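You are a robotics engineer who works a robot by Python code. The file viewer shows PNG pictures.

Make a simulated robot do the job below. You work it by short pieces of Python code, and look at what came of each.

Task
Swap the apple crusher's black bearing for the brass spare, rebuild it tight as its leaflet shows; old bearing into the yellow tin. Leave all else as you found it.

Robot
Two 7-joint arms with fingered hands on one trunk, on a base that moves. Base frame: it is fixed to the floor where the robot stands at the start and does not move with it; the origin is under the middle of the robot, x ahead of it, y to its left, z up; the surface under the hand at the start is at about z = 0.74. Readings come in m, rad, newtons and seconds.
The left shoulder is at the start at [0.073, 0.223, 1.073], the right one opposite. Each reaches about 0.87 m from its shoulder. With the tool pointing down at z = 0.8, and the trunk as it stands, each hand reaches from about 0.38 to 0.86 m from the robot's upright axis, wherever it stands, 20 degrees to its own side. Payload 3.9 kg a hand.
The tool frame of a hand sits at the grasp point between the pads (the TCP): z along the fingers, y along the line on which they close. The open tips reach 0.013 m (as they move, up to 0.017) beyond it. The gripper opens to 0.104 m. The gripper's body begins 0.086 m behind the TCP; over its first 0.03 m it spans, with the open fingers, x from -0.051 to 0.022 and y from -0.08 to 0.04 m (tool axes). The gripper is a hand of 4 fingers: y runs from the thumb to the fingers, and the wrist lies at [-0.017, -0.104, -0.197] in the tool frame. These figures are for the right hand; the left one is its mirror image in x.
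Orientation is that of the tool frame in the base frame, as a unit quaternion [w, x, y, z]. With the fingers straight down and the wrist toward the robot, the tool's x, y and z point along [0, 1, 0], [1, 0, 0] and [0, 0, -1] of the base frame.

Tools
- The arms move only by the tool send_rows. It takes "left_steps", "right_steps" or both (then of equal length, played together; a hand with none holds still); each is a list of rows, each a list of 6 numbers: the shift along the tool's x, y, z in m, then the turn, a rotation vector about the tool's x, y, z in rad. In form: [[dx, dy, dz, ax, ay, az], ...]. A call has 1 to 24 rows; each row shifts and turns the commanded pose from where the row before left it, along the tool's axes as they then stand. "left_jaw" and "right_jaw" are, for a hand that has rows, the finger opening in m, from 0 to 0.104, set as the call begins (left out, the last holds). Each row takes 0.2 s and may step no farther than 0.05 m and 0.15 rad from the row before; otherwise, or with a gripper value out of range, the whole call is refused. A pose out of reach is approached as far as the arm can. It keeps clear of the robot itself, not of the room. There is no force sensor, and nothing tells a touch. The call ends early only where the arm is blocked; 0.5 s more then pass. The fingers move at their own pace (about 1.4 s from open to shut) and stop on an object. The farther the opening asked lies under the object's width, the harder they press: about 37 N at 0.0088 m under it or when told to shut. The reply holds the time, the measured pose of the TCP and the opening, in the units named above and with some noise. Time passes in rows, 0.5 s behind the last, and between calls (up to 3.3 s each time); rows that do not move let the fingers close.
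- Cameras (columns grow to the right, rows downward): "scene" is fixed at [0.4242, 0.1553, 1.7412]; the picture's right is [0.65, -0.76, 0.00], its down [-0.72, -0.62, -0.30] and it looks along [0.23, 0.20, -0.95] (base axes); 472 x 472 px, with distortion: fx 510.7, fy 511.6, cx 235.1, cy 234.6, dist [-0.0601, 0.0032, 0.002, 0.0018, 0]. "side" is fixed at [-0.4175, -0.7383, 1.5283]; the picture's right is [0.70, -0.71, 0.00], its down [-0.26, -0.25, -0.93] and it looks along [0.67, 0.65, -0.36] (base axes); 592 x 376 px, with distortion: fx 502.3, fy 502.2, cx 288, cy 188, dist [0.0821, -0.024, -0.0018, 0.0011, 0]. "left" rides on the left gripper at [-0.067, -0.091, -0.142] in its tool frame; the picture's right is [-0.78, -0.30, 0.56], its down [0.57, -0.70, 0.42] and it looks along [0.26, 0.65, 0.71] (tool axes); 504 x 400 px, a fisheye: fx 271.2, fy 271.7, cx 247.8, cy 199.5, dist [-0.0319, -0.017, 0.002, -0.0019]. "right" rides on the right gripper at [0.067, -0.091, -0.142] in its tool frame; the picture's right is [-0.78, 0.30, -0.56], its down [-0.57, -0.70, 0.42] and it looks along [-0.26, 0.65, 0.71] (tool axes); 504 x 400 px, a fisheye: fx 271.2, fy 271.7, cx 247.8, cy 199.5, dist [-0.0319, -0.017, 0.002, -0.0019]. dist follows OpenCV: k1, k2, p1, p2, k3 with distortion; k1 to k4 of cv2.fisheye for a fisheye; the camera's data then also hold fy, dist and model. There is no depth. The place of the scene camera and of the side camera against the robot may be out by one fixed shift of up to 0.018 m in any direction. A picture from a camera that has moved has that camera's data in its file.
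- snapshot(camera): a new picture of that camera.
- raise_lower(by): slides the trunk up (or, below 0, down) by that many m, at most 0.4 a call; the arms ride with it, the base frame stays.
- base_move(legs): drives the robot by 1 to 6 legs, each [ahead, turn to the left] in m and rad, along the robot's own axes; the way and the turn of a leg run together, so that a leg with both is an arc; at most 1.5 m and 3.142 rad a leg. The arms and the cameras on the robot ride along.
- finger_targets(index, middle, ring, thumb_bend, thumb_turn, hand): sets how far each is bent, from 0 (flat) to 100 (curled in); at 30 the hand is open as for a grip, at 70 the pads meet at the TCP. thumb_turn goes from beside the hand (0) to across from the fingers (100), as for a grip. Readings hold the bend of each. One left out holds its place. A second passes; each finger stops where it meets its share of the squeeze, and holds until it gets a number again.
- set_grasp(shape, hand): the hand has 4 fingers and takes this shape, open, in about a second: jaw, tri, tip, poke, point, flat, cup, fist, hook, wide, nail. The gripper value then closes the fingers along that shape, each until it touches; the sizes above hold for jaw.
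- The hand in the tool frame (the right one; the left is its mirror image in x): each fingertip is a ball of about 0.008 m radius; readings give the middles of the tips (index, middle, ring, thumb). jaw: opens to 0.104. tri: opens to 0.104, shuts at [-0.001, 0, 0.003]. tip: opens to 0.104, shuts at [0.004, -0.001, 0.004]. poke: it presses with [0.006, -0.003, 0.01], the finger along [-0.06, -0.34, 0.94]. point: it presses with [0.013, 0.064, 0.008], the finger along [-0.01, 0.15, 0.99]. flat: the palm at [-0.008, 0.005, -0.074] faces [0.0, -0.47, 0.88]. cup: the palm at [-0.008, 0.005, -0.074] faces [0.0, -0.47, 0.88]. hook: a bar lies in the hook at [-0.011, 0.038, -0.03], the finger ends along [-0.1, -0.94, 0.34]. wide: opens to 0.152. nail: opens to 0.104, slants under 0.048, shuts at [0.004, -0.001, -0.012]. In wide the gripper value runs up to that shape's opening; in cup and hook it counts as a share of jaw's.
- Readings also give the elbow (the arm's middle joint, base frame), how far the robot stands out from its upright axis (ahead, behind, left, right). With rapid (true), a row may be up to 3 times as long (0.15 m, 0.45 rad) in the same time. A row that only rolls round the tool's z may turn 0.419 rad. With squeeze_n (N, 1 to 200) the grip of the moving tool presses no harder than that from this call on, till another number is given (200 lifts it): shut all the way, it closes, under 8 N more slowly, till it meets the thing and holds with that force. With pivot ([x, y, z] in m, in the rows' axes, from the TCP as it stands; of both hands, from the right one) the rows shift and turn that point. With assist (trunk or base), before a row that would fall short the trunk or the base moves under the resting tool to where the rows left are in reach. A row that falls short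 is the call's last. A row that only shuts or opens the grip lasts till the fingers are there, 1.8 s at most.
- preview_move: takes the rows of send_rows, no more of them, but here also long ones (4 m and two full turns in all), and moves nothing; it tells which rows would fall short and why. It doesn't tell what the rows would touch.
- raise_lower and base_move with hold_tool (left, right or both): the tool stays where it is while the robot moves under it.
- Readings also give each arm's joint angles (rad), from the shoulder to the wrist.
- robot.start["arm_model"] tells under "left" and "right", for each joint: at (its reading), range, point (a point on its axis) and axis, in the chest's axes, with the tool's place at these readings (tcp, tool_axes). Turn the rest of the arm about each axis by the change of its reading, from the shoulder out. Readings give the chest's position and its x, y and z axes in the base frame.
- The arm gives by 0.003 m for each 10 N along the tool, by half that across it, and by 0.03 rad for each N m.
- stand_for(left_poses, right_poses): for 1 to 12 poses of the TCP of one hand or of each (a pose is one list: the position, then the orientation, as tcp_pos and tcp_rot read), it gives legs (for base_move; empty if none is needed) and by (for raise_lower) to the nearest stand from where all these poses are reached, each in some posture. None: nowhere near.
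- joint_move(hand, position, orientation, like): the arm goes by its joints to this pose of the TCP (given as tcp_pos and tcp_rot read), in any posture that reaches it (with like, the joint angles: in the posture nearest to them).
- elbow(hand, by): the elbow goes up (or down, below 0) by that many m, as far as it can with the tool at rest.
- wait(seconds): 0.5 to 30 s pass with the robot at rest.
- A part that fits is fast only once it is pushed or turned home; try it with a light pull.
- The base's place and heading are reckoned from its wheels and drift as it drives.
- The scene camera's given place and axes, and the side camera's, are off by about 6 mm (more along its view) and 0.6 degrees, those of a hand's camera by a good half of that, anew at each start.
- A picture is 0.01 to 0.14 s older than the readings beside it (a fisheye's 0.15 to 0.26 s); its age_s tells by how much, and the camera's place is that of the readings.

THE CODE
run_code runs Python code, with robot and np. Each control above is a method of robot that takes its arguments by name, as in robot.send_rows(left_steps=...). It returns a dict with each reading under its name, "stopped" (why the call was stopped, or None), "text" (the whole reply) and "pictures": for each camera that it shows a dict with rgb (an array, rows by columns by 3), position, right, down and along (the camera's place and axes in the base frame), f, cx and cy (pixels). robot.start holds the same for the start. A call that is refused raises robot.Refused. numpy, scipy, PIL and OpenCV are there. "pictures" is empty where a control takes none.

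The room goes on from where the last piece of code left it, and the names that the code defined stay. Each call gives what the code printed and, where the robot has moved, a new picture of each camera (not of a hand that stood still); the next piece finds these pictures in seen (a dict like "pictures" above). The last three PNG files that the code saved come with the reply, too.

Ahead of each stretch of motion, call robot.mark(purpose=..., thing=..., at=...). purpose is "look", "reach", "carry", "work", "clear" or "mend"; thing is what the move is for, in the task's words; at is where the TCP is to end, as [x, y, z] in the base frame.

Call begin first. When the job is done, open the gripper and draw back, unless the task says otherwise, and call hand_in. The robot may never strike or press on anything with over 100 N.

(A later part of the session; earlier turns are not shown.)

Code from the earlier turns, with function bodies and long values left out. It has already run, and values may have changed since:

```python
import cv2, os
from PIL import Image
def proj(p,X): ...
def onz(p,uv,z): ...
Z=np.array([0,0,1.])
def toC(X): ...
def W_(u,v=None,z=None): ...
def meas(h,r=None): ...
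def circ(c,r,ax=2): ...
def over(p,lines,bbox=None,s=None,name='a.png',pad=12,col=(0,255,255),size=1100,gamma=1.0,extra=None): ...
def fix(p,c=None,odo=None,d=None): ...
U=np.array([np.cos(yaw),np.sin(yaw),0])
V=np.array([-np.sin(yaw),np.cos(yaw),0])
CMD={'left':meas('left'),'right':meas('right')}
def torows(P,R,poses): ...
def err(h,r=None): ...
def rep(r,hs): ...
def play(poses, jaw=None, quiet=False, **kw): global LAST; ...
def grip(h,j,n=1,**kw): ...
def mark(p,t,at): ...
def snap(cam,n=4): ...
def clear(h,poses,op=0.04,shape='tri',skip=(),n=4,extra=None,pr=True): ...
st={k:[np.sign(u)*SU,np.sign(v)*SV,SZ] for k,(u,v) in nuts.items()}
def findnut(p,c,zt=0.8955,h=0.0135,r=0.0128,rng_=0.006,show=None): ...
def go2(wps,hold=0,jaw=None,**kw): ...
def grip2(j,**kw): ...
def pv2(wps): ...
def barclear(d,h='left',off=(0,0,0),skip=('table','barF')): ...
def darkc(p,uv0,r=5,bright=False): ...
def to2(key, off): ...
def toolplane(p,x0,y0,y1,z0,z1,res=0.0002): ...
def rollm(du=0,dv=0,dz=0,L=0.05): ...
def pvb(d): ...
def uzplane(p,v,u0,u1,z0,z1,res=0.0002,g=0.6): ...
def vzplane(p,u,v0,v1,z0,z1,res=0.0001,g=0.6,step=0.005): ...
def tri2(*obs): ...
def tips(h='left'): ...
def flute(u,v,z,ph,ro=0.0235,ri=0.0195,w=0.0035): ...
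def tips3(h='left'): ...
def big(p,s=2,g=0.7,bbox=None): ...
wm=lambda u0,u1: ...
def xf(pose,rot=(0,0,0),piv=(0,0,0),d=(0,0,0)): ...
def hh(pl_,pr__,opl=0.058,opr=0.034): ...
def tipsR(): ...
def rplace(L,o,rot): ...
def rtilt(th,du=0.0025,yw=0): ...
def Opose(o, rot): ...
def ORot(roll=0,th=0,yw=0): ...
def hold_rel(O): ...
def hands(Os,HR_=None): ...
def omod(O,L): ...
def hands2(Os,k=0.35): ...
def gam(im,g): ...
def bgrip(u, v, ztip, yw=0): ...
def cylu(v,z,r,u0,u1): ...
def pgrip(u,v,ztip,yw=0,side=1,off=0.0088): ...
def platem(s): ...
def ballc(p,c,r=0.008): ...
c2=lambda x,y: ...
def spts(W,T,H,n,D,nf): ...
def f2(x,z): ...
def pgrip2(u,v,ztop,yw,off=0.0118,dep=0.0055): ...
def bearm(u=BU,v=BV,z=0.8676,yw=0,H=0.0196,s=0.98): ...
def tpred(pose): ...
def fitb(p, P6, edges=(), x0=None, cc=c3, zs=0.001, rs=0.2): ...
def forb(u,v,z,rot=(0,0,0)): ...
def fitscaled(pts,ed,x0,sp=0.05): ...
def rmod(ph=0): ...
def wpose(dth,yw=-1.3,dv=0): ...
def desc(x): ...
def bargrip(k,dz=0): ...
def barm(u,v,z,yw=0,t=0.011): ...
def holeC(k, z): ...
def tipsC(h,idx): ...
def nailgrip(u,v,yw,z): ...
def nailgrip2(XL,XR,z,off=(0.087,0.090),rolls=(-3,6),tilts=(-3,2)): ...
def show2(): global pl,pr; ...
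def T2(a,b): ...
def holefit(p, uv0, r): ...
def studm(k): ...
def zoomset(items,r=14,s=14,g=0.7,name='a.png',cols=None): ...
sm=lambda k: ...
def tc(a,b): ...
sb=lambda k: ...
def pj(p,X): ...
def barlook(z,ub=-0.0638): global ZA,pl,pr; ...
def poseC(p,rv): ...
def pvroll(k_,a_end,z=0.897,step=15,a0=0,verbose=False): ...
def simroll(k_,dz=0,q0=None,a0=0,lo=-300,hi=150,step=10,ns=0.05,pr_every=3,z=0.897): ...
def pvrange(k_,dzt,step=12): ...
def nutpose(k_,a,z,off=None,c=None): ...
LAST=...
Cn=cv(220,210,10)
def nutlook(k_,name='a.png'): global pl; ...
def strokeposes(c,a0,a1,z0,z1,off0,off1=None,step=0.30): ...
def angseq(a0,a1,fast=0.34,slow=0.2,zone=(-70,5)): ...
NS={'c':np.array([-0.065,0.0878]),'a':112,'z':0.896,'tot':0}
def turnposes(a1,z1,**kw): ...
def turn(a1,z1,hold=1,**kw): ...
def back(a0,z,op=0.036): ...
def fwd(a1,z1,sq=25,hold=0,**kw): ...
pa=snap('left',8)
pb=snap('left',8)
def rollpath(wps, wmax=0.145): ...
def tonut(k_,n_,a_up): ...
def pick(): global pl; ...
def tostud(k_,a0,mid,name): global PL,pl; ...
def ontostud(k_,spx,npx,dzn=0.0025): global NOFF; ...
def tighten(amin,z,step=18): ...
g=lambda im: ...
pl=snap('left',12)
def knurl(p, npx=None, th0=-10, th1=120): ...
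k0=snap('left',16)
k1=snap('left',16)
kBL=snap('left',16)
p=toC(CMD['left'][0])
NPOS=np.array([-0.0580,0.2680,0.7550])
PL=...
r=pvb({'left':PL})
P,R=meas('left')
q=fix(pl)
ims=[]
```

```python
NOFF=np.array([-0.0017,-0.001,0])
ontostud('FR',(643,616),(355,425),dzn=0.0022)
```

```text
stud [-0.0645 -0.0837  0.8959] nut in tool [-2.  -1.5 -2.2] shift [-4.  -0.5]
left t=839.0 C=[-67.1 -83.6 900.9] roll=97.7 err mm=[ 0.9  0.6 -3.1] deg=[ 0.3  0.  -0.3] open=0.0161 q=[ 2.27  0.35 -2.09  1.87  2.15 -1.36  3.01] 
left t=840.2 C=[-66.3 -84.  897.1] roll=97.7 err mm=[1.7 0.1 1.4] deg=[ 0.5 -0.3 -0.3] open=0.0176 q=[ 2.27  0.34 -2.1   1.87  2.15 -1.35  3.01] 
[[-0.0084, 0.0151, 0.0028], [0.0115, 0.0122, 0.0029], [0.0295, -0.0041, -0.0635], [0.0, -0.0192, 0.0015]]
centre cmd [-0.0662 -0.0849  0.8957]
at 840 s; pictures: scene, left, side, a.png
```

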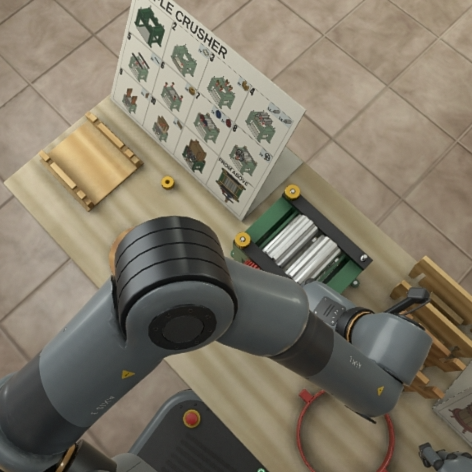

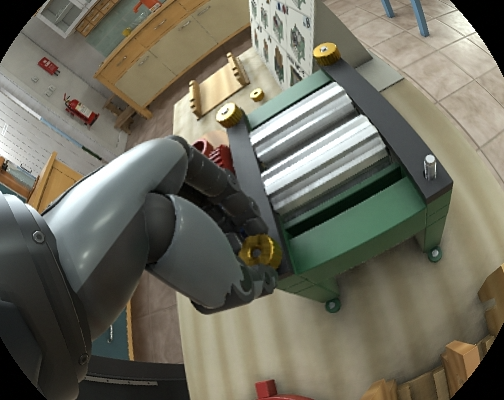

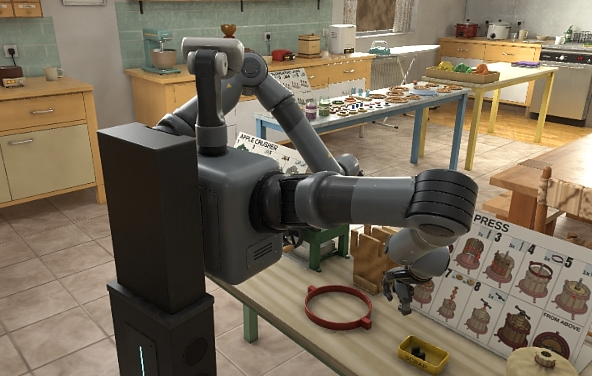

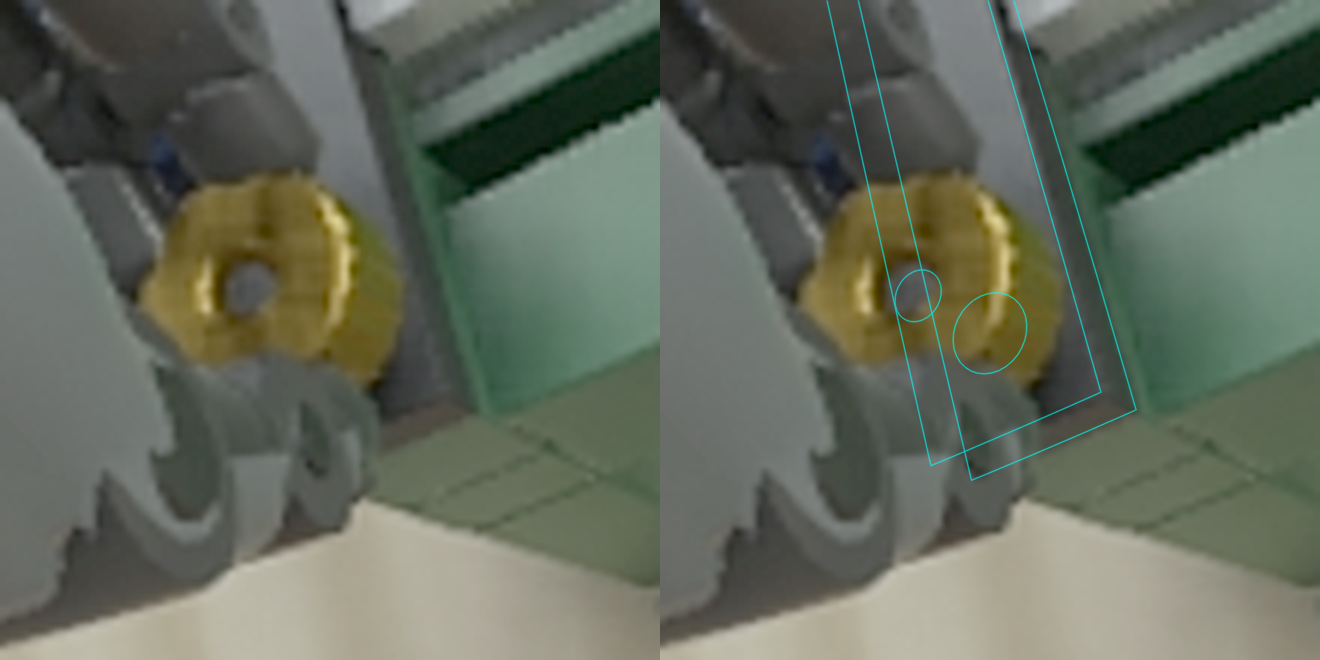

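```python
NS['c']=np.array([-0.0655,-0.0853])
ps=turnposes(-222,0.8962); r=pvb({'left':ps}); clear('left',ps,0.02,'tri',skip=('frame',))
NP_=[snap('left',12)]
def nutstrip(pics,k_,name='a.png',s=9,h=0.002):
    ims=[]
    for p_ in pics:
        o,s_=findnut(p_,st[k_][:2],zt=0.897,r=0.0131); c_=pj(p_,o).round().astype(int)
        ims.append(big(p_,s,0.65,(c_[0]-18,c_[1]-18,c_[0]+18,c_[1]+18)))
    while len(ims)>4 and len(ims)%4: ims.append(0*ims[0])
    Image.fromarray(np.vstack([np.hstack(ims[i:i+4]) for i in range(0,len(ims),4)])).save(name)
if r['text'].startswith('every row'):
    mark('work','thumb nut (front right)',W_((*st['FR'][:2],0.895)))
    play({'left':ps},squeeze_n=14); NS['tot']=320; NS['a']=-222; NP_.append(snap('left',12))
    NOFF=np.array([0.0014,-0.0003,0])
    back(98,0.8985,op=0.035); fwd(-222,0.8972,sq=12); NP_.append(snap('left',12)); print(LAST['left_fingertips'])
    back(98,0.8975,op=0.035); fwd(-222,0.8962,sq=12); NP_.append(snap('left',12)); print(LAST['left_fingertips'])
    nutstrip(NP_,'FR')
```

```text
20 rows: every row is in reach
left 
clear: wheel 9mm(row 19, z-12) | rollR 13mm(row 3, z4) | blue 14mm(row 1, z4) | red 53mm(row 1, z-4)
left t=844.6 C=[-64.9 -86.3 896.7] roll=138.1 err mm=[ 2.5 -0.4  0.5] deg=[0.1 0.2 0.1] open=0.0170 q=[ 1.98  0.41 -2.13  1.31 -0.81  1.63  0.  ] 
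left t=856.6 C=[-63.4 -83.7 894.3] roll=138.0 err mm=[ 1.4  0.4 -2.9] deg=[0.  0.3 0. ] open=0.0172 q=[ 1.98  0.4  -2.14  1.3  -0.81  1.63 -0.01] 
   total turned 640
[[-0.0082, 0.0155, 0.0048], [0.0103, 0.0145, 0.0043], [0.03, -0.0058, -0.064], [0.0, -0.0188, 0.0024]]
left t=868.1 C=[-62.4 -85.1 892.9] roll=137.9 err mm=[ 2.4 -1.  -3.3] deg=[ 0.4  0.2 -0.1] open=0.0185 q=[ 1.98  0.39 -2.15  1.3  -0.8   1.63 -0.01] 
   total turned 960
[[-0.0077, 0.017, 0.0044], [0.0105, 0.016, 0.0033], [0.0298, -0.0045, -0.0644], [0.0002, -0.0179, 0.0031]]
at 868 s; pictures: scene, left, side, a.png
```

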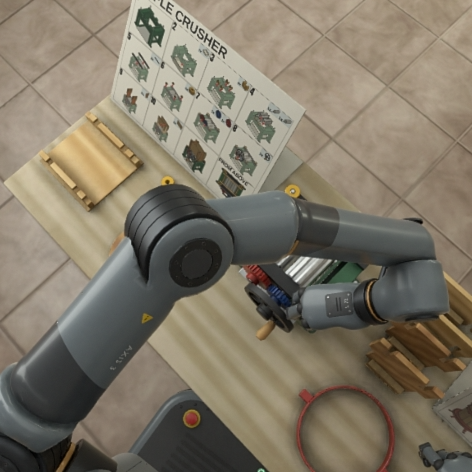

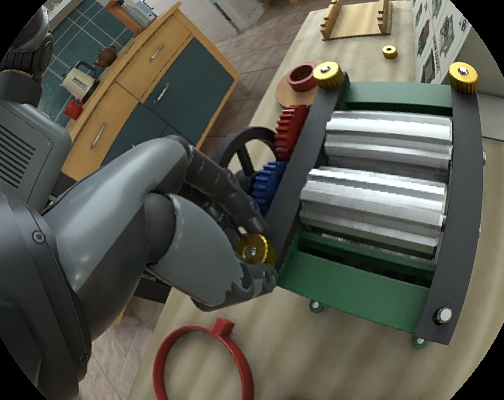

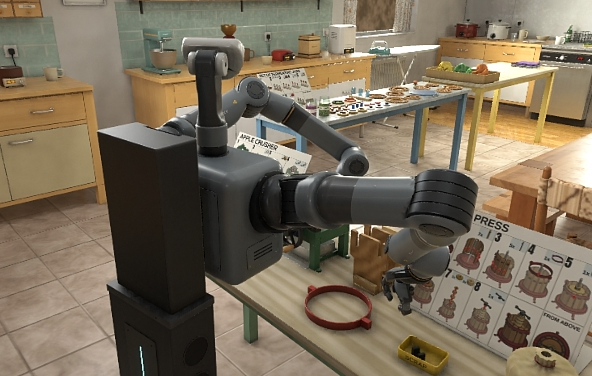

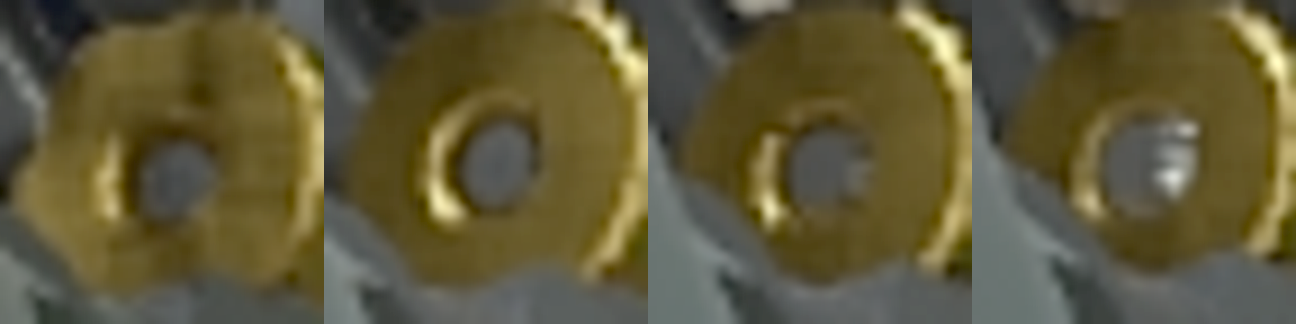

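```python
back(98,0.8978,op=0.035); fwd(-222,0.897,sq=10); NP_.append(snap('left',12)); print(LAST['left_fingertips'])
nutstrip(NP_[1:]+[pb,kBL][:0],'FR')
ims=[]
for p_,k_ in [(NP_[3],'FR'),(NP_[4],'FR'),(pb,'FL')]:
    o,s_=findnut(p_,st[k_][:2],zt=0.8955,r=0.0131); c_=pj(p_,o).round().astype(int)
    ims.append(big(p_,12,0.65,(c_[0]-20,c_[1]-20,c_[0]+20,c_[1]+20)))
Image.fromarray(np.hstack(ims)).save('b.png')
```

```text
left t=879.0 C=[-62.2 -85.3 894.4] roll=137.3 err mm=[ 2.6 -1.2 -2.6] deg=[ 0.1  0.3 -0.7] open=0.0175 q=[ 1.98  0.4  -2.14  1.31 -0.81  1.63 -0.02] 
   total turned 1280
[[-0.0077, 0.0175, 0.0044], [0.01, 0.0144, 0.0049], [0.0299, -0.0033, -0.0649], [0.0008, -0.019, 0.003]]
at 879 s; pictures: scene, side, a.png, b.png
```

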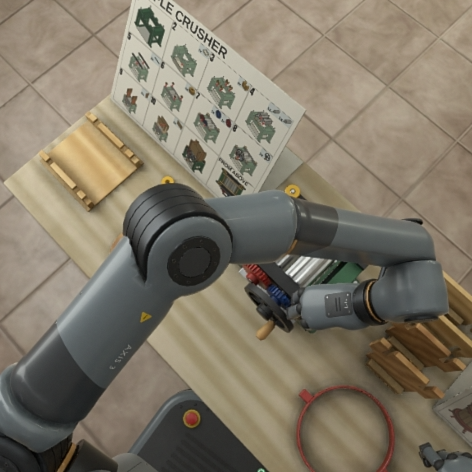

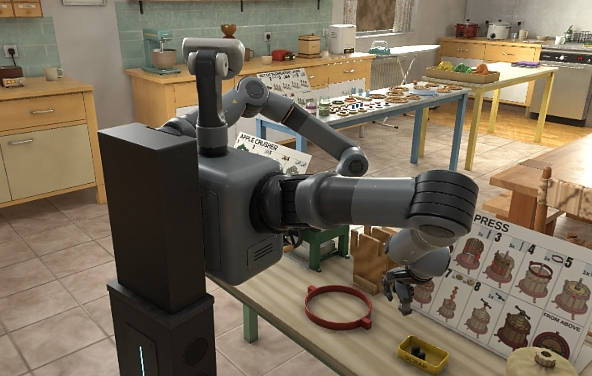

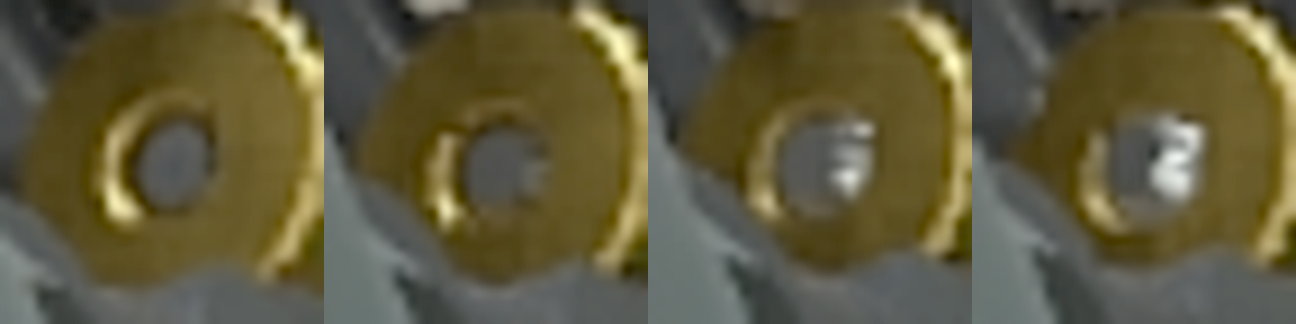

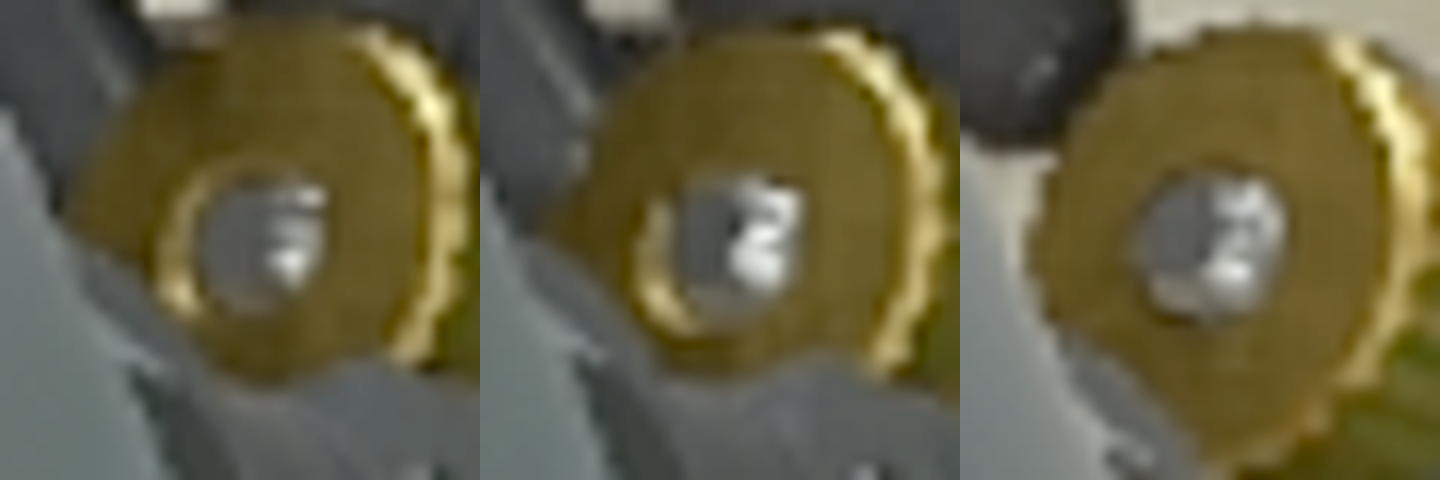

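```python
def unwrap(p,k_,th0=-40,th1=130,zt=0.8955,o=None):
    P,R=p['tcp']; q=fix(p)
    if o is None: o,_=findnut(p,st[k_][:2],zt=zt,r=0.0131)
    th=np.radians(np.arange(th0,th1,0.5)); zz=np.linspace(-0.0015,-0.0125,40)
    X=W_(o)+0.0128*(-np.cos(th)[None,:,None]*R[:,0]-np.sin(th)[None,:,None]*R[:,1])+zz[:,None,None]*Z
    uv=proj(q,X.reshape(-1,3)).reshape(40,-1,2).astype(np.float32)
    return cv2.remap(p['rgb'],uv[...,0],uv[...,1],cv2.INTER_CUBIC),np.degrees(th)
ims=[]
for p_,k_ in [(pa,'FL'),(pb,'FL'),(k0,'BL'),(k1,'BL'),(kBL,'BL'),(NP_[3],'FR'),(NP_[4],'FR')]:
    im,th=unwrap(p_,k_); ims.append(im); g_=np.log(im[8:34,:,:2].astype(float).mean((0,2))+3)
    m=(th>-20)&(th<(90 if p_ in (pa,pb,kBL) else 35)) if False else (th>-20)&(th<(90 if any(p_ is x for x in (pa,pb,kBL)) else 35))
    y=g_[m]-np.polyval(np.polyfit(th[m],g_[m],3),th[m]); w=np.hanning(m.sum())
    S_={n:(y*w*np.exp(-1j*n*np.radians(th[m]))).sum()/w.sum() for n in range(14,40)}
    nb=max(S_,key=lambda n:abs(S_[n])); print(k_,nb,round(abs(S_[nb]),3),'phase24 %.0f'%np.degrees(np.angle(S_[24])),round(abs(S_[24]),3))
im=np.vstack([np.vstack([i,np.zeros((3,*i.shape[1:]),np.uint8)]) for i in ims])
Image.fromarray((255*(cv2.resize(im,None,fx=3,fy=3)/255.)**0.6).astype(np.uint8)).save('a.png')
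```

```text
FL 22 0.092 phase24 -35 0.083
FL 22 0.093 phase24 16 0.075
BL 14 0.018 phase24 24 0.009
BL 20 0.016 phase24 -4 0.012
BL 19 0.032 phase24 -101 0.023
FR 16 0.049 phase24 -115 0.032
FR 18 0.042 phase24 -132 0.03
at 879 s; pictures: a.png
```

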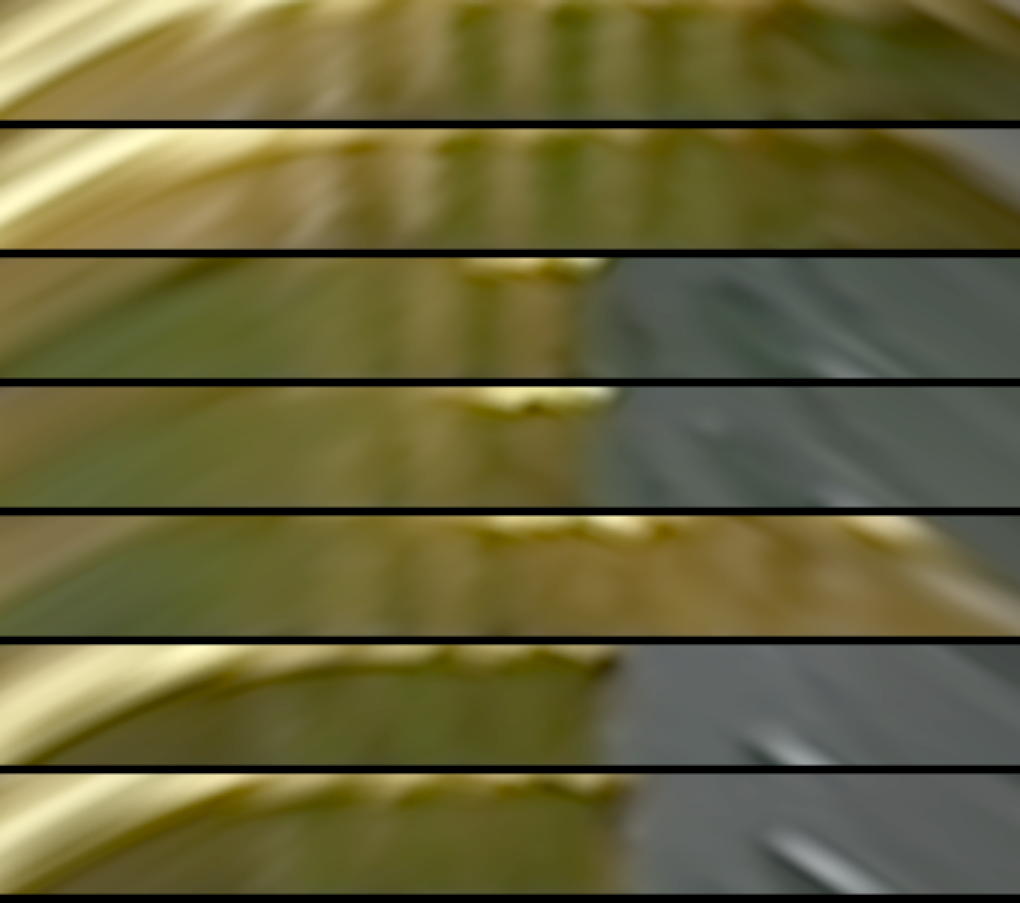

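```python
def kphase(p,k_,o=None):
    im,th=unwrap(p,k_,o=o); g_=np.log(im[8:34,:,:2].astype(float).mean((0,2))+3); m=(th>-10)&(th<90)
    y=g_[m]-np.polyval(np.polyfit(th[m],g_[m],3),th[m]); w=np.hanning(m.sum()); s_=(y*w*np.exp(-1j*22*np.radians(th[m]))).sum()/w.sum()
    P,R=p['tcp']; ro=np.degrees(np.arctan2(R[:,1]@V,R[:,1]@U))
    return im,round(float(-np.degrees(np.angle(s_))/22),1),round(float(abs(s_)),3),round(float(ro),1)
def firm(k_,a1,z,sq=35,regrip=True,da=25):
    if regrip: back(a1+da,z,op=0.035); grip('left',0.0,squeeze_n=sq,quiet=True)
    ps=[CMD['left']]*2+turnposes(a1,z,fast=0.12); play({'left':ps},squeeze_n=sq,quiet=True); NS['tot']+=NS['a']-a1; NS['a']=a1
    e1,t1=err('left'); f=LAST['left_fingertips']
    grip('left',0.036,n=1,quiet=True); e0,t0=err('left'); p=snap('left',12); ph=kphase(p,k_)
    print('firm: twist %.2f side %s thumb x %.1f | knurl phase %s amp %s roll %s'%(t1[2]-t0[2],(e1-e0).round(1),f[3][0]*1000,*ph[1:])); return p,ph[0]
def kshow(ims,name='b.png'):
    im=np.vstack([np.vstack([i,np.zeros((3,*i.shape[1:]),np.uint8)]) for i in ims]); Image.fromarray((255*(cv2.resize(im,None,fx=3,fy=3)/255.)**0.6).astype(np.uint8)).save(name)
back(98,0.8973,op=0.035); fwd(-175,0.8965,sq=10); print(LAST['left_fingertips'])
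fA=firm('FR',-200,0.8965,regrip=False)
fB=firm('FR',-200,0.8965)
kshow([fA[1],fB[1]])
def three(items,name='a.png'):
    ims=[]
    for p_,k_ in items:
        o,s_=findnut(p_,st[k_][:2],zt=0.8955,r=0.0131); c_=pj(p_,o).round().astype(int)
        ims.append(big(p_,11,0.65,(c_[0]-20,c_[1]-20,c_[0]+24,c_[1]+26)))
    Image.fromarray(np.hstack(ims)).save(name)
three([(fA[0],'FR'),(fB[0],'FR'),(pb,'FL')])
```

```text
left t=889.2 C=[-63.3 -87.2 893.5] roll=-175.3 err mm=[ 2.6 -3.2 -3. ] deg=[-0.2  0.1 -0.3] open=0.0194 q=[ 1.89  0.54 -2.18  1.29 -0.47  1.5   0.53] 
   total turned 1553
[[-0.0071, 0.0166, 0.0039], [0.0116, 0.0135, 0.0031], [0.03, -0.005, -0.0639], [-0.0041, -0.018, 0.0024]]
firm: twist 0.41 side [ 0.1 -3.4  0.7] thumb x -3.5 | knurl phase 1.8 amp 0.019 roll 159.8
firm: twist 0.51 side [-1.4 -4.7 -0.5] thumb x -7.3 | knurl phase 0.3 amp 0.015 roll 160.0
at 898 s; pictures: scene, left, side, b.png, a.png
```

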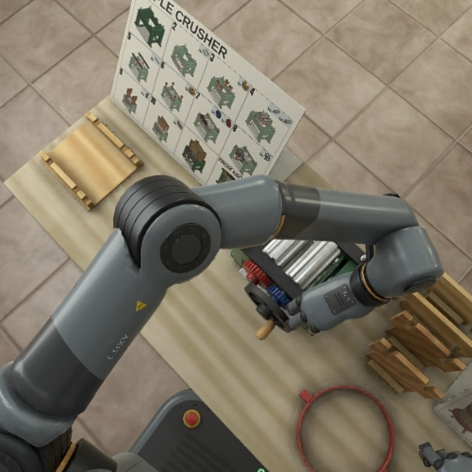

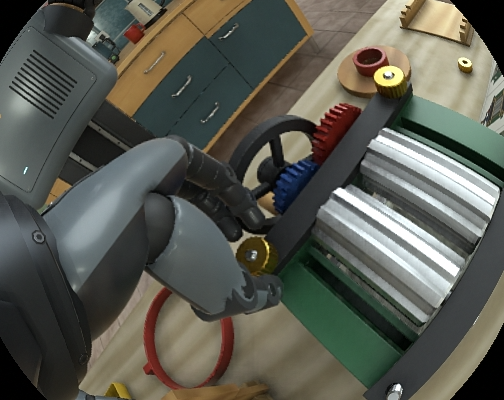

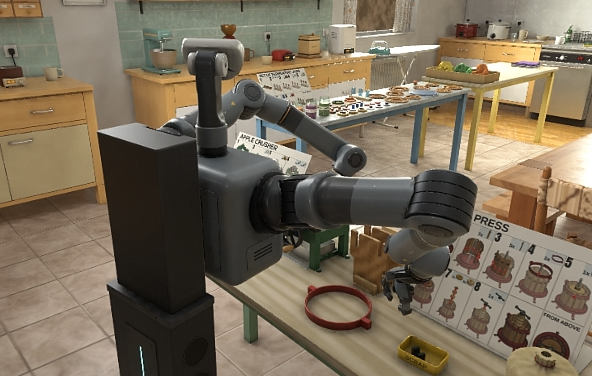

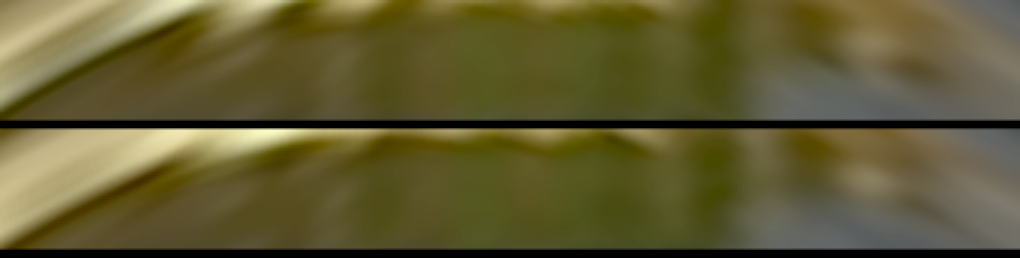

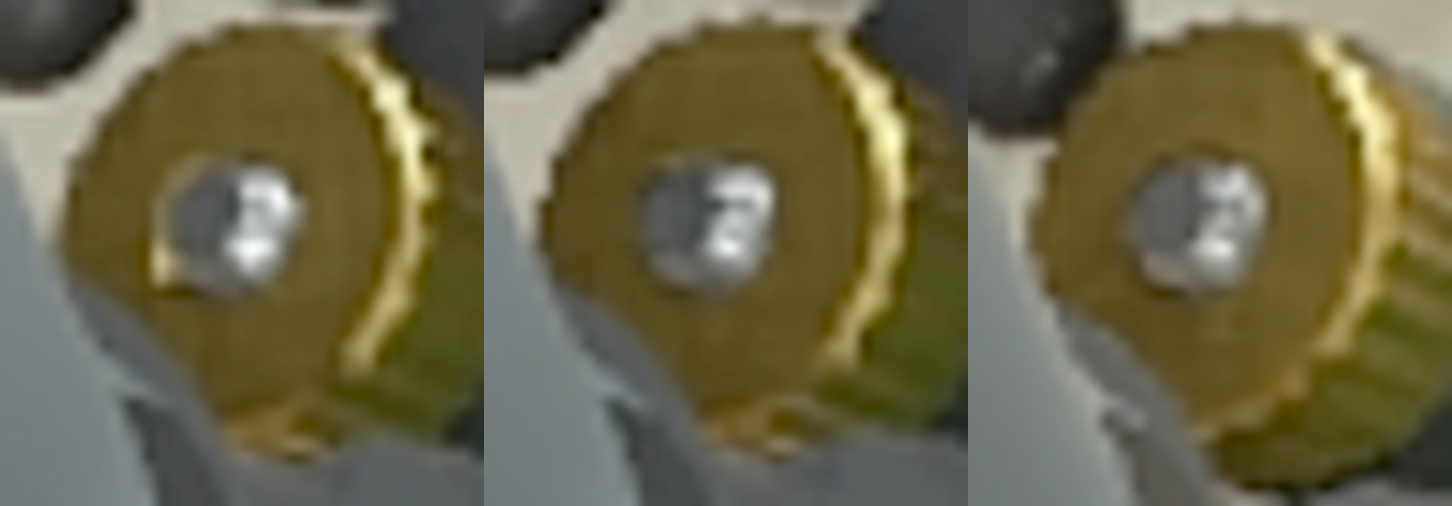

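```python
p=toC(CMD['left'][0]); NOFF=np.array([0.0014,-0.0003,0]); cBL=np.array([0.0625,0.0868])
hv=toC(nutpose(None,120,0.8965,NOFF,cBL)[0])
PL=rollpath([((p[0],p[1],0.935),-200,0.1,0.012),((-0.01,-0.01,0.95),-10,0.2,0.03),(hv+[0,0,0.035],120,0.2,0.012),(hv,120,0.06,0)],wmax=0.27)
print(len(PL)); clear('left',PL[1:],0.036,'tri',skip=('frame',))
r=robot.preview_move(left_steps=torows(*CMD['left'],[PL[i] for i in np.linspace(0,len(PL)-1,min(24,len(PL))).round().astype(int)])); print(r['text'][:300])
if r['text'].startswith('every row'):
    mark('mend','thumb nut (back left)',W_(hv))
    play({'left':PL[:-3]},{'left':0.037},rapid=True); play({'left':PL[-3:]+PL[-1:]}); NS.update(a=120,c=cBL,tot=0)
    pl=snap('left',8); o,_=findnut(pl,st['BL'][:2],zt=0.8955,r=0.0131); P,R=meas('left'); print('nut in tool',(R.T@(W_(o)-P)*1000).round(1))
    Image.fromarray(big(pl,6,0.6,(205,195,325,315))).save('a.png')
```

```text
26
clear: wheel 19mm(row 0, z4) | leaf 20mm(row 24, z4) | rollL 27mm(row 24, z3) | rollR 40mm(row 5, z3)
left hand would fall short: row 13, 14, 15, 16, 17, 18, 19, 20, 21, 22, 23, 24 (row 13: joint 3, 7 at its end (1 is at the shoulder); short by 0.003 m and 0.157 rad; another posture of the arm reaches the last pose; with assist the robot looks for a place from which the rows are in reach)
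left finge
at 898 s; pictures: scene, side
```

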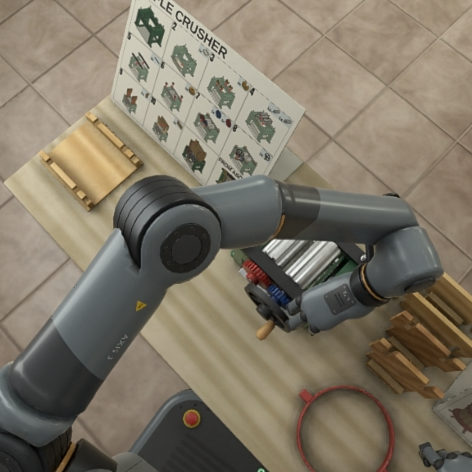

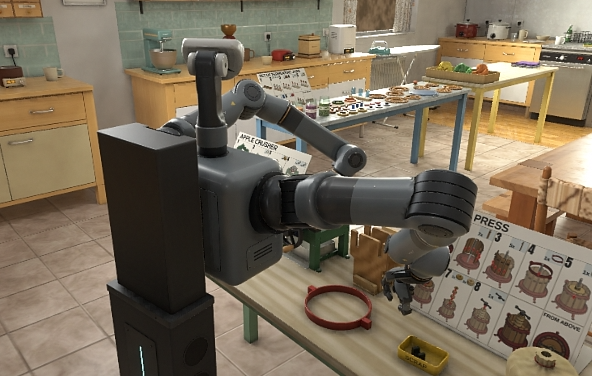

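```python
def pvfull(ps):
    if len(ps)>24: ps=[ps[i] for i in np.linspace(0,len(ps)-1,25).round().astype(int)[1:]]
    r=robot.preview_move(left_steps=torows(*CMD['left'],ps)); return r['text'].split('left fingertips')[0][:260]
for zu,a_ in [(0.93,10),(0.93,-30),(0.915,10),(0.8965,10)]:
    PL=rollpath([((p[0],p[1],zu),-200,0.1,0.006),((p[0],p[1],zu+0.003),a_,0.2,0.02),((-0.01,-0.01,0.95),70,0.2,0.03),(hv+[0,0,0.035],120,0.2,0.012),(hv,120,0.06,0)],wmax=0.27)
    print(zu,a_,len(PL),pvfull(PL))
```

```text
0.93 10 26 left hand would fall short: row 12, 13, 14, 15, 16, 17, 18, 19, 20, 21, 22, 23, 24 (row 12: joint 3, 7 at its end (1 is at the shoulder); short by 0.001 m and 0.105 rad; another posture of the arm reaches the last pose; with assist the robot looks for a place 
0.93 -30 26 left hand would fall short: row 12, 13, 14, 15, 16, 17, 18, 19, 20, 21, 22, 23, 24 (row 12: joint 3, 7 at its end (1 is at the shoulder); short by 0.001 m and 0.105 rad; another posture of the arm reaches the last pose; with assist the robot looks for a place 
0.915 10 25 every row is in reach

0.8965 10 25 every row is in reach
at 898 s; pictures: scene, side
```

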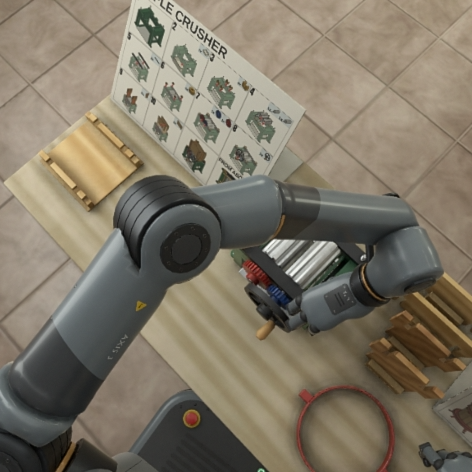

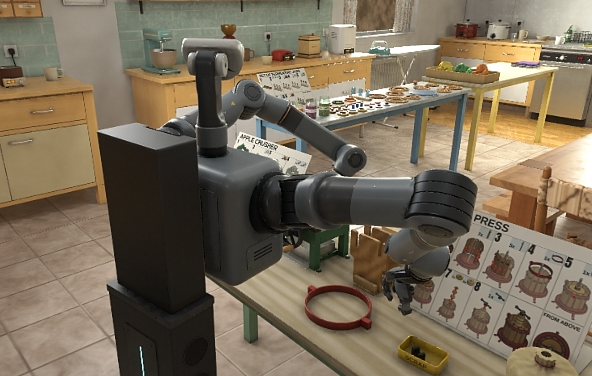

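```python
mark('clear','thumb nut (front right)',CMD['left'][0]+0.03*Z)
back(20,0.901,op=0.036); rep(LAST,['left'])
p=toC(CMD['left'][0])
PL=rollpath([((p[0],p[1],0.935),22,0.1,0.015),((-0.0,0.0,0.945),68,0.2,0.03),(hv+[0,0,0.035],120,0.2,0.012),(hv,120,0.06,0)])
print(len(PL)); clear('left',PL[1:],0.036,'tri',skip=('frame',)); t=pvfull(PL); print(t)
if t.startswith('every row'):
    mark('mend','thumb nut (back left)',W_(hv))
    play({'left':PL+PL[-1:]},{'left':0.037}); NS.update(a=120,c=cBL,tot=0)
    pl=snap('left',8); o,_=findnut(pl,st['BL'][:2],zt=0.8955,r=0.0131); P,R=meas('left'); print('nut in tool',(R.T@(W_(o)-P)*1000).round(1))
    Image.fromarray(big(pl,6,0.6,(205,195,325,315))).save('a.png')
```

```text
left t=901.2 C=[-64.4 -85.2 897.8] roll=19.7 err mm=[ 0.4  1.4 -3.2] deg=[ 0.3  0.2 -0.3] open=0.0374 q=[ 2.17  0.78 -2.21  2.38  0.97 -1.05  2.38] 
17
clear: leaf 20mm(row 15, z4) | rollL 27mm(row 15, z3) | wheel 36mm(row 0, z3) | rollR 37mm(row 2, z4)
every row is in reach

left t=905.6 C=[ 65.1  88.8 893.1] roll=119.8 err mm=[ 1.5  1.  -3.4] deg=[-0.1  0.1 -0.2] open=0.0387 q=[ 1.89  0.53 -2.13  1.29  2.   -1.6   2.79] 
nut in tool [ 1.2 -1.3 -2.4]
at 906 s; pictures: scene, left, side, a.png
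```

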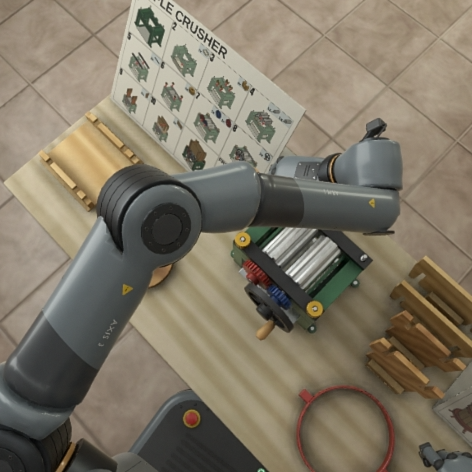

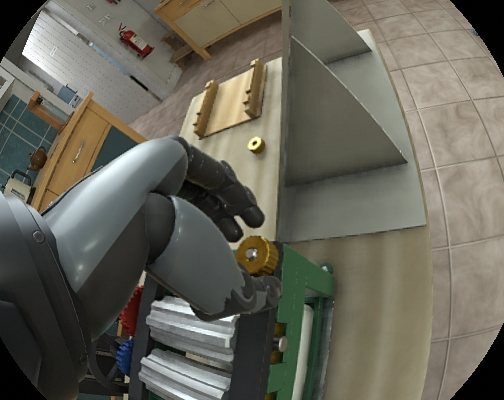

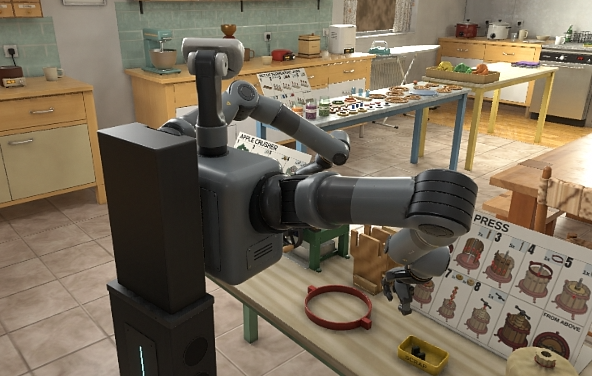

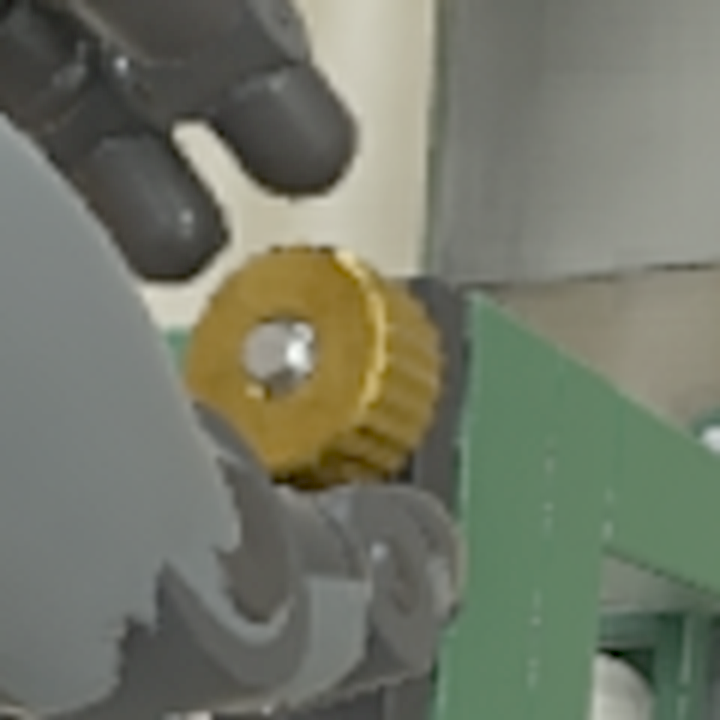

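```python
mark('work','thumb nut (back left)',W_((*st['BL'][:2],0.895)))
kB0=pl
fwd(45,0.8973,sq=10); print(LAST['left_fingertips'])
if LAST['left_fingertips'][3][0]>-0.003: turn(-35,0.897,hold=0); print(LAST['left_fingertips'])
Image.fromarray(big(snap('left',8),8,0.6,(220,210,310,300))).save('a.png')
```

```text
left t=908.5 C=[ 65.7  86.7 894.7] roll=44.7 err mm=[ 2.   0.7 -2.6] deg=[ 0.5  0.2 -0.3] open=0.0180 q=[ 1.92  0.97 -2.17  1.95  1.11 -1.09  2.13] 
   total turned 75
[[-0.0079, 0.0155, 0.0034], [0.0108, 0.0149, 0.0035], [0.03, -0.0051, -0.0645], [-0.0001, -0.0187, 0.002]]
left t=910.2 C=[ 65.2  87.1 895.6] roll=-35.1 err mm=[ 3.3  1.6 -1.4] deg=[ 0.2  0.1 -0.1] open=0.0180 q=[ 1.8   1.23 -2.05  1.87  1.78 -0.39  0.07] 
   total turned 155
[[-0.0087, 0.0158, 0.0045], [0.0117, 0.0136, 0.003], [0.03, -0.0051, -0.0645], [0.0025, -0.0184, 0.0019]]
at 910 s; pictures: scene, left, side, a.png
```

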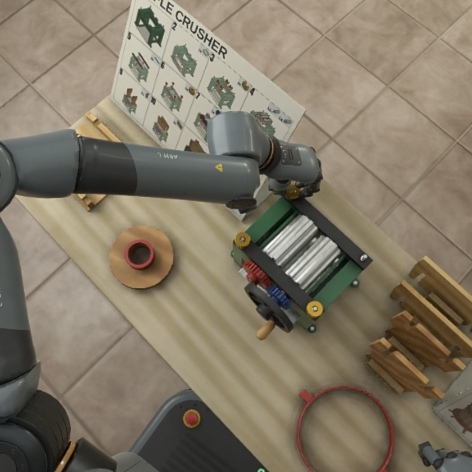

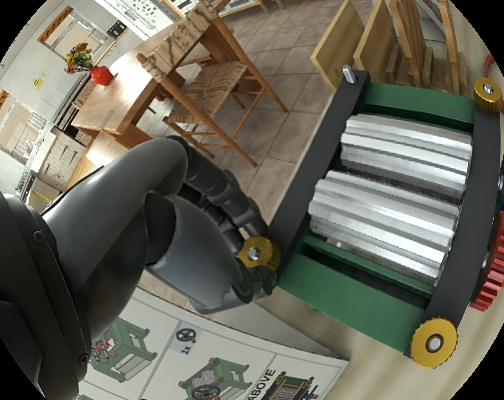

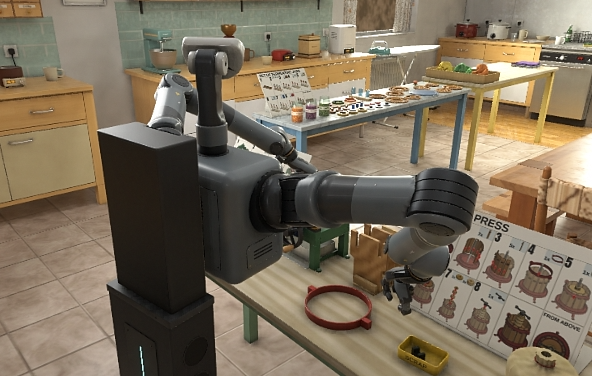

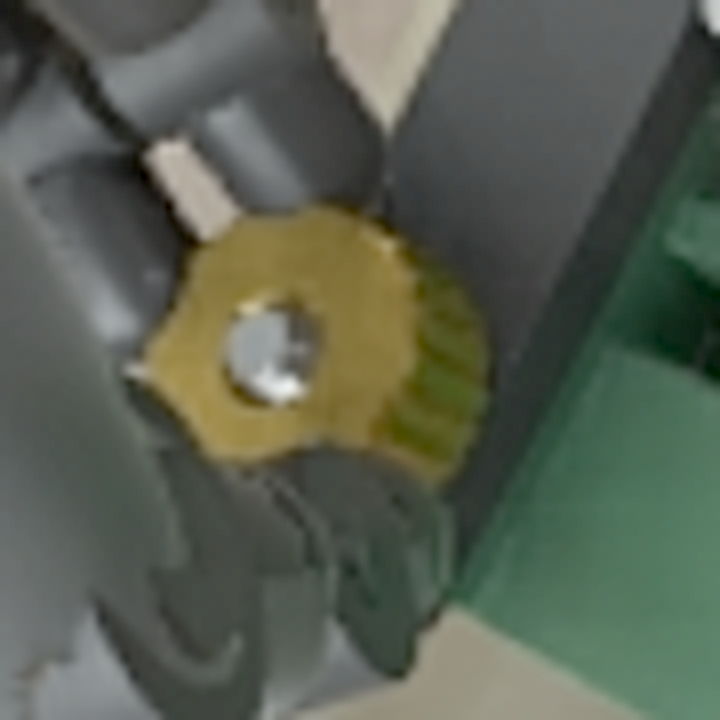

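```python
def unwrap2(p,uvh,dz=0.002):
    P,R=p['tcp']; o=toC(onz(fix(p),uvh,P[2]+dz)); return unwrap(p,None,o=o)
def shiftpix(p1,p2,c,r=7):
    # shift of the nut's top face between two pictures
    a=cv2.resize(p1['rgb'][c[1]-r:c[1]+r+1,c[0]-r:c[0]+r+1].astype(np.float32),None,fx=6,fy=6,interpolation=cv2.INTER_CUBIC)
    b=cv2.resize(p2['rgb'][c[1]-r-4:c[1]+r+5,c[0]-r-4:c[0]+r+5].astype(np.float32),None,fx=6,fy=6,interpolation=cv2.INTER_CUBIC)
    m=cv2.matchTemplate(b,a,cv2.TM_CCOEFF_NORMED); j=np.unravel_index(m.argmax(),m.shape); return np.array([j[1]-24,j[0]-24])/6
k0=snap('left',16); turn(NS['a']-8.2,0.897,hold=1,fast=0.1); k1=snap('left',16); print(LAST['left_fingertips'])
uv0=np.array([253.8,253.6]); sh=shiftpix(k0,k1,(254,254)); print(sh)
kshow([unwrap2(k0,uv0)[0],unwrap2(k1,uv0+sh)[0]])
Image.fromarray(np.hstack([big(p_,13,0.6,(236,230,284,274)) for p_ in (k0,k1)])).save('a.png')
```

```text
left t=911.0 C=[ 65.7  87.6 895.7] roll=-43.5 err mm=[ 3.9  2.  -1.3] deg=[ 0.4 -0.2 -0.3] open=0.0178 q=[ 1.69  1.24 -1.88  1.79  1.99 -0.5  -0.28] 
   total turned 163.2
[[-0.0079, 0.0172, 0.0035], [0.0109, 0.0131, 0.0028], [0.03, -0.0051, -0.0645], [0.0009, -0.0192, 0.0018]]
[ 1.1667 -0.6667]
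at 911 s; pictures: scene, left, side, b.png, a.png
```

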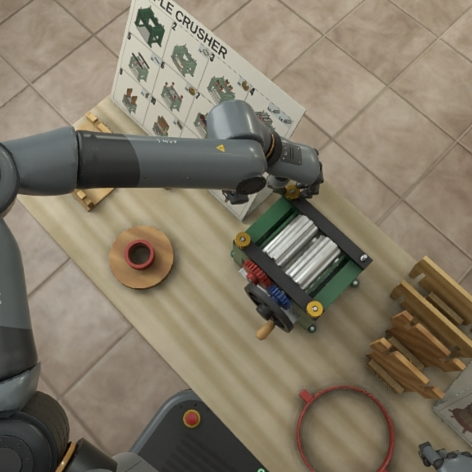

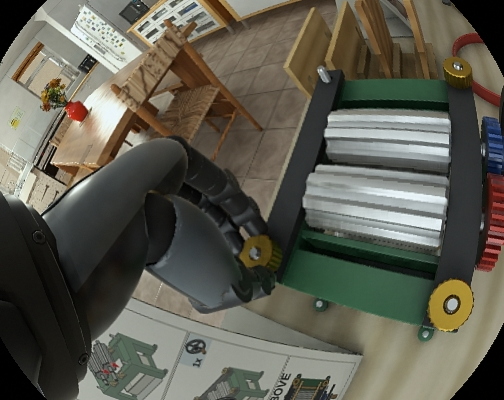

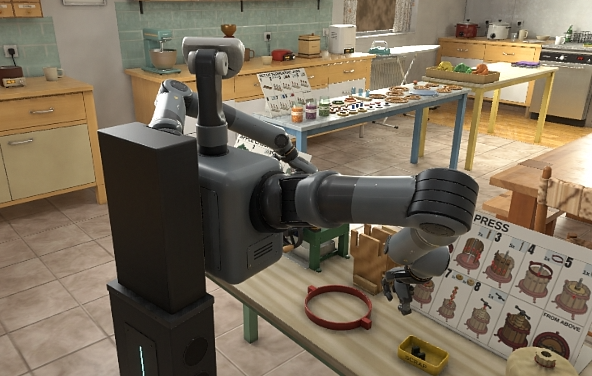

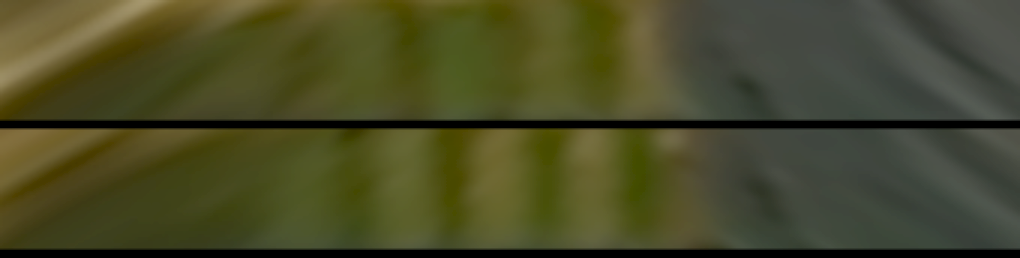

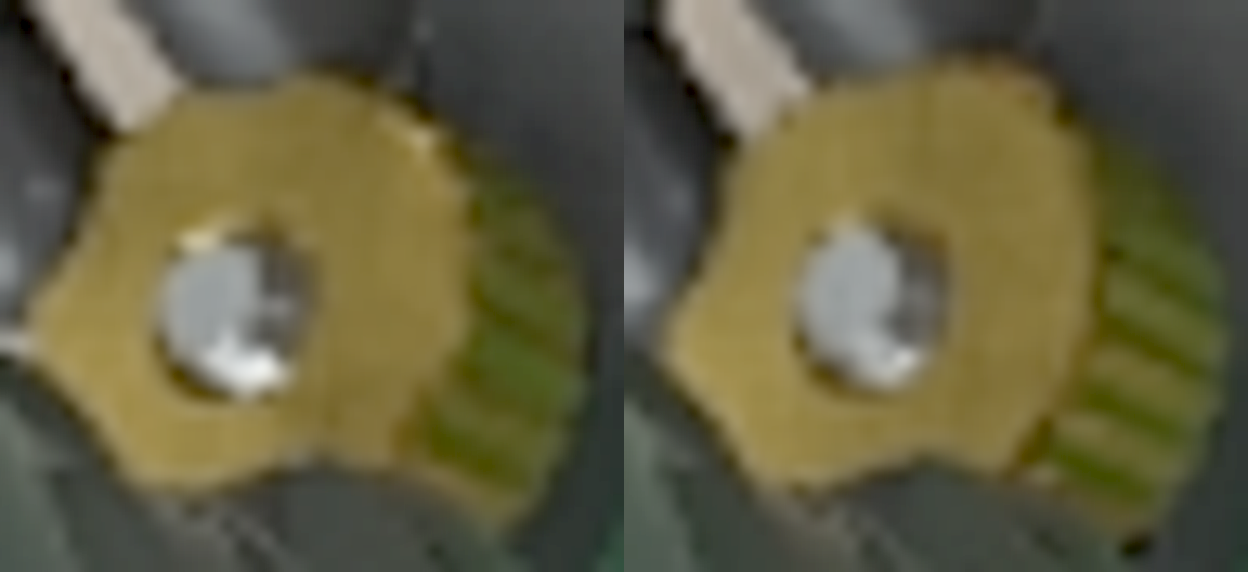

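```python
NS['c']=np.array([0.0618,0.0862])
grip('left',0.036,quiet=True); g0=snap('left',12); ph=kphase(g0,'BL'); print(ph[1:])
gA=firm('BL',NS['a'],0.897)
kshow([ph[0],gA[1]]); three([(g0,'BL'),(gA[0],'BL'),(fB[0],'FR')])
```

```text
(-6.6, 0.103, -43.6)
firm: twist 0.51 side [2.1 1.5 0.4] thumb x -2.3 | knurl phase -5.2 amp 0.079 roll -43.1
at 918 s; pictures: scene, left, side, b.png, a.png
```

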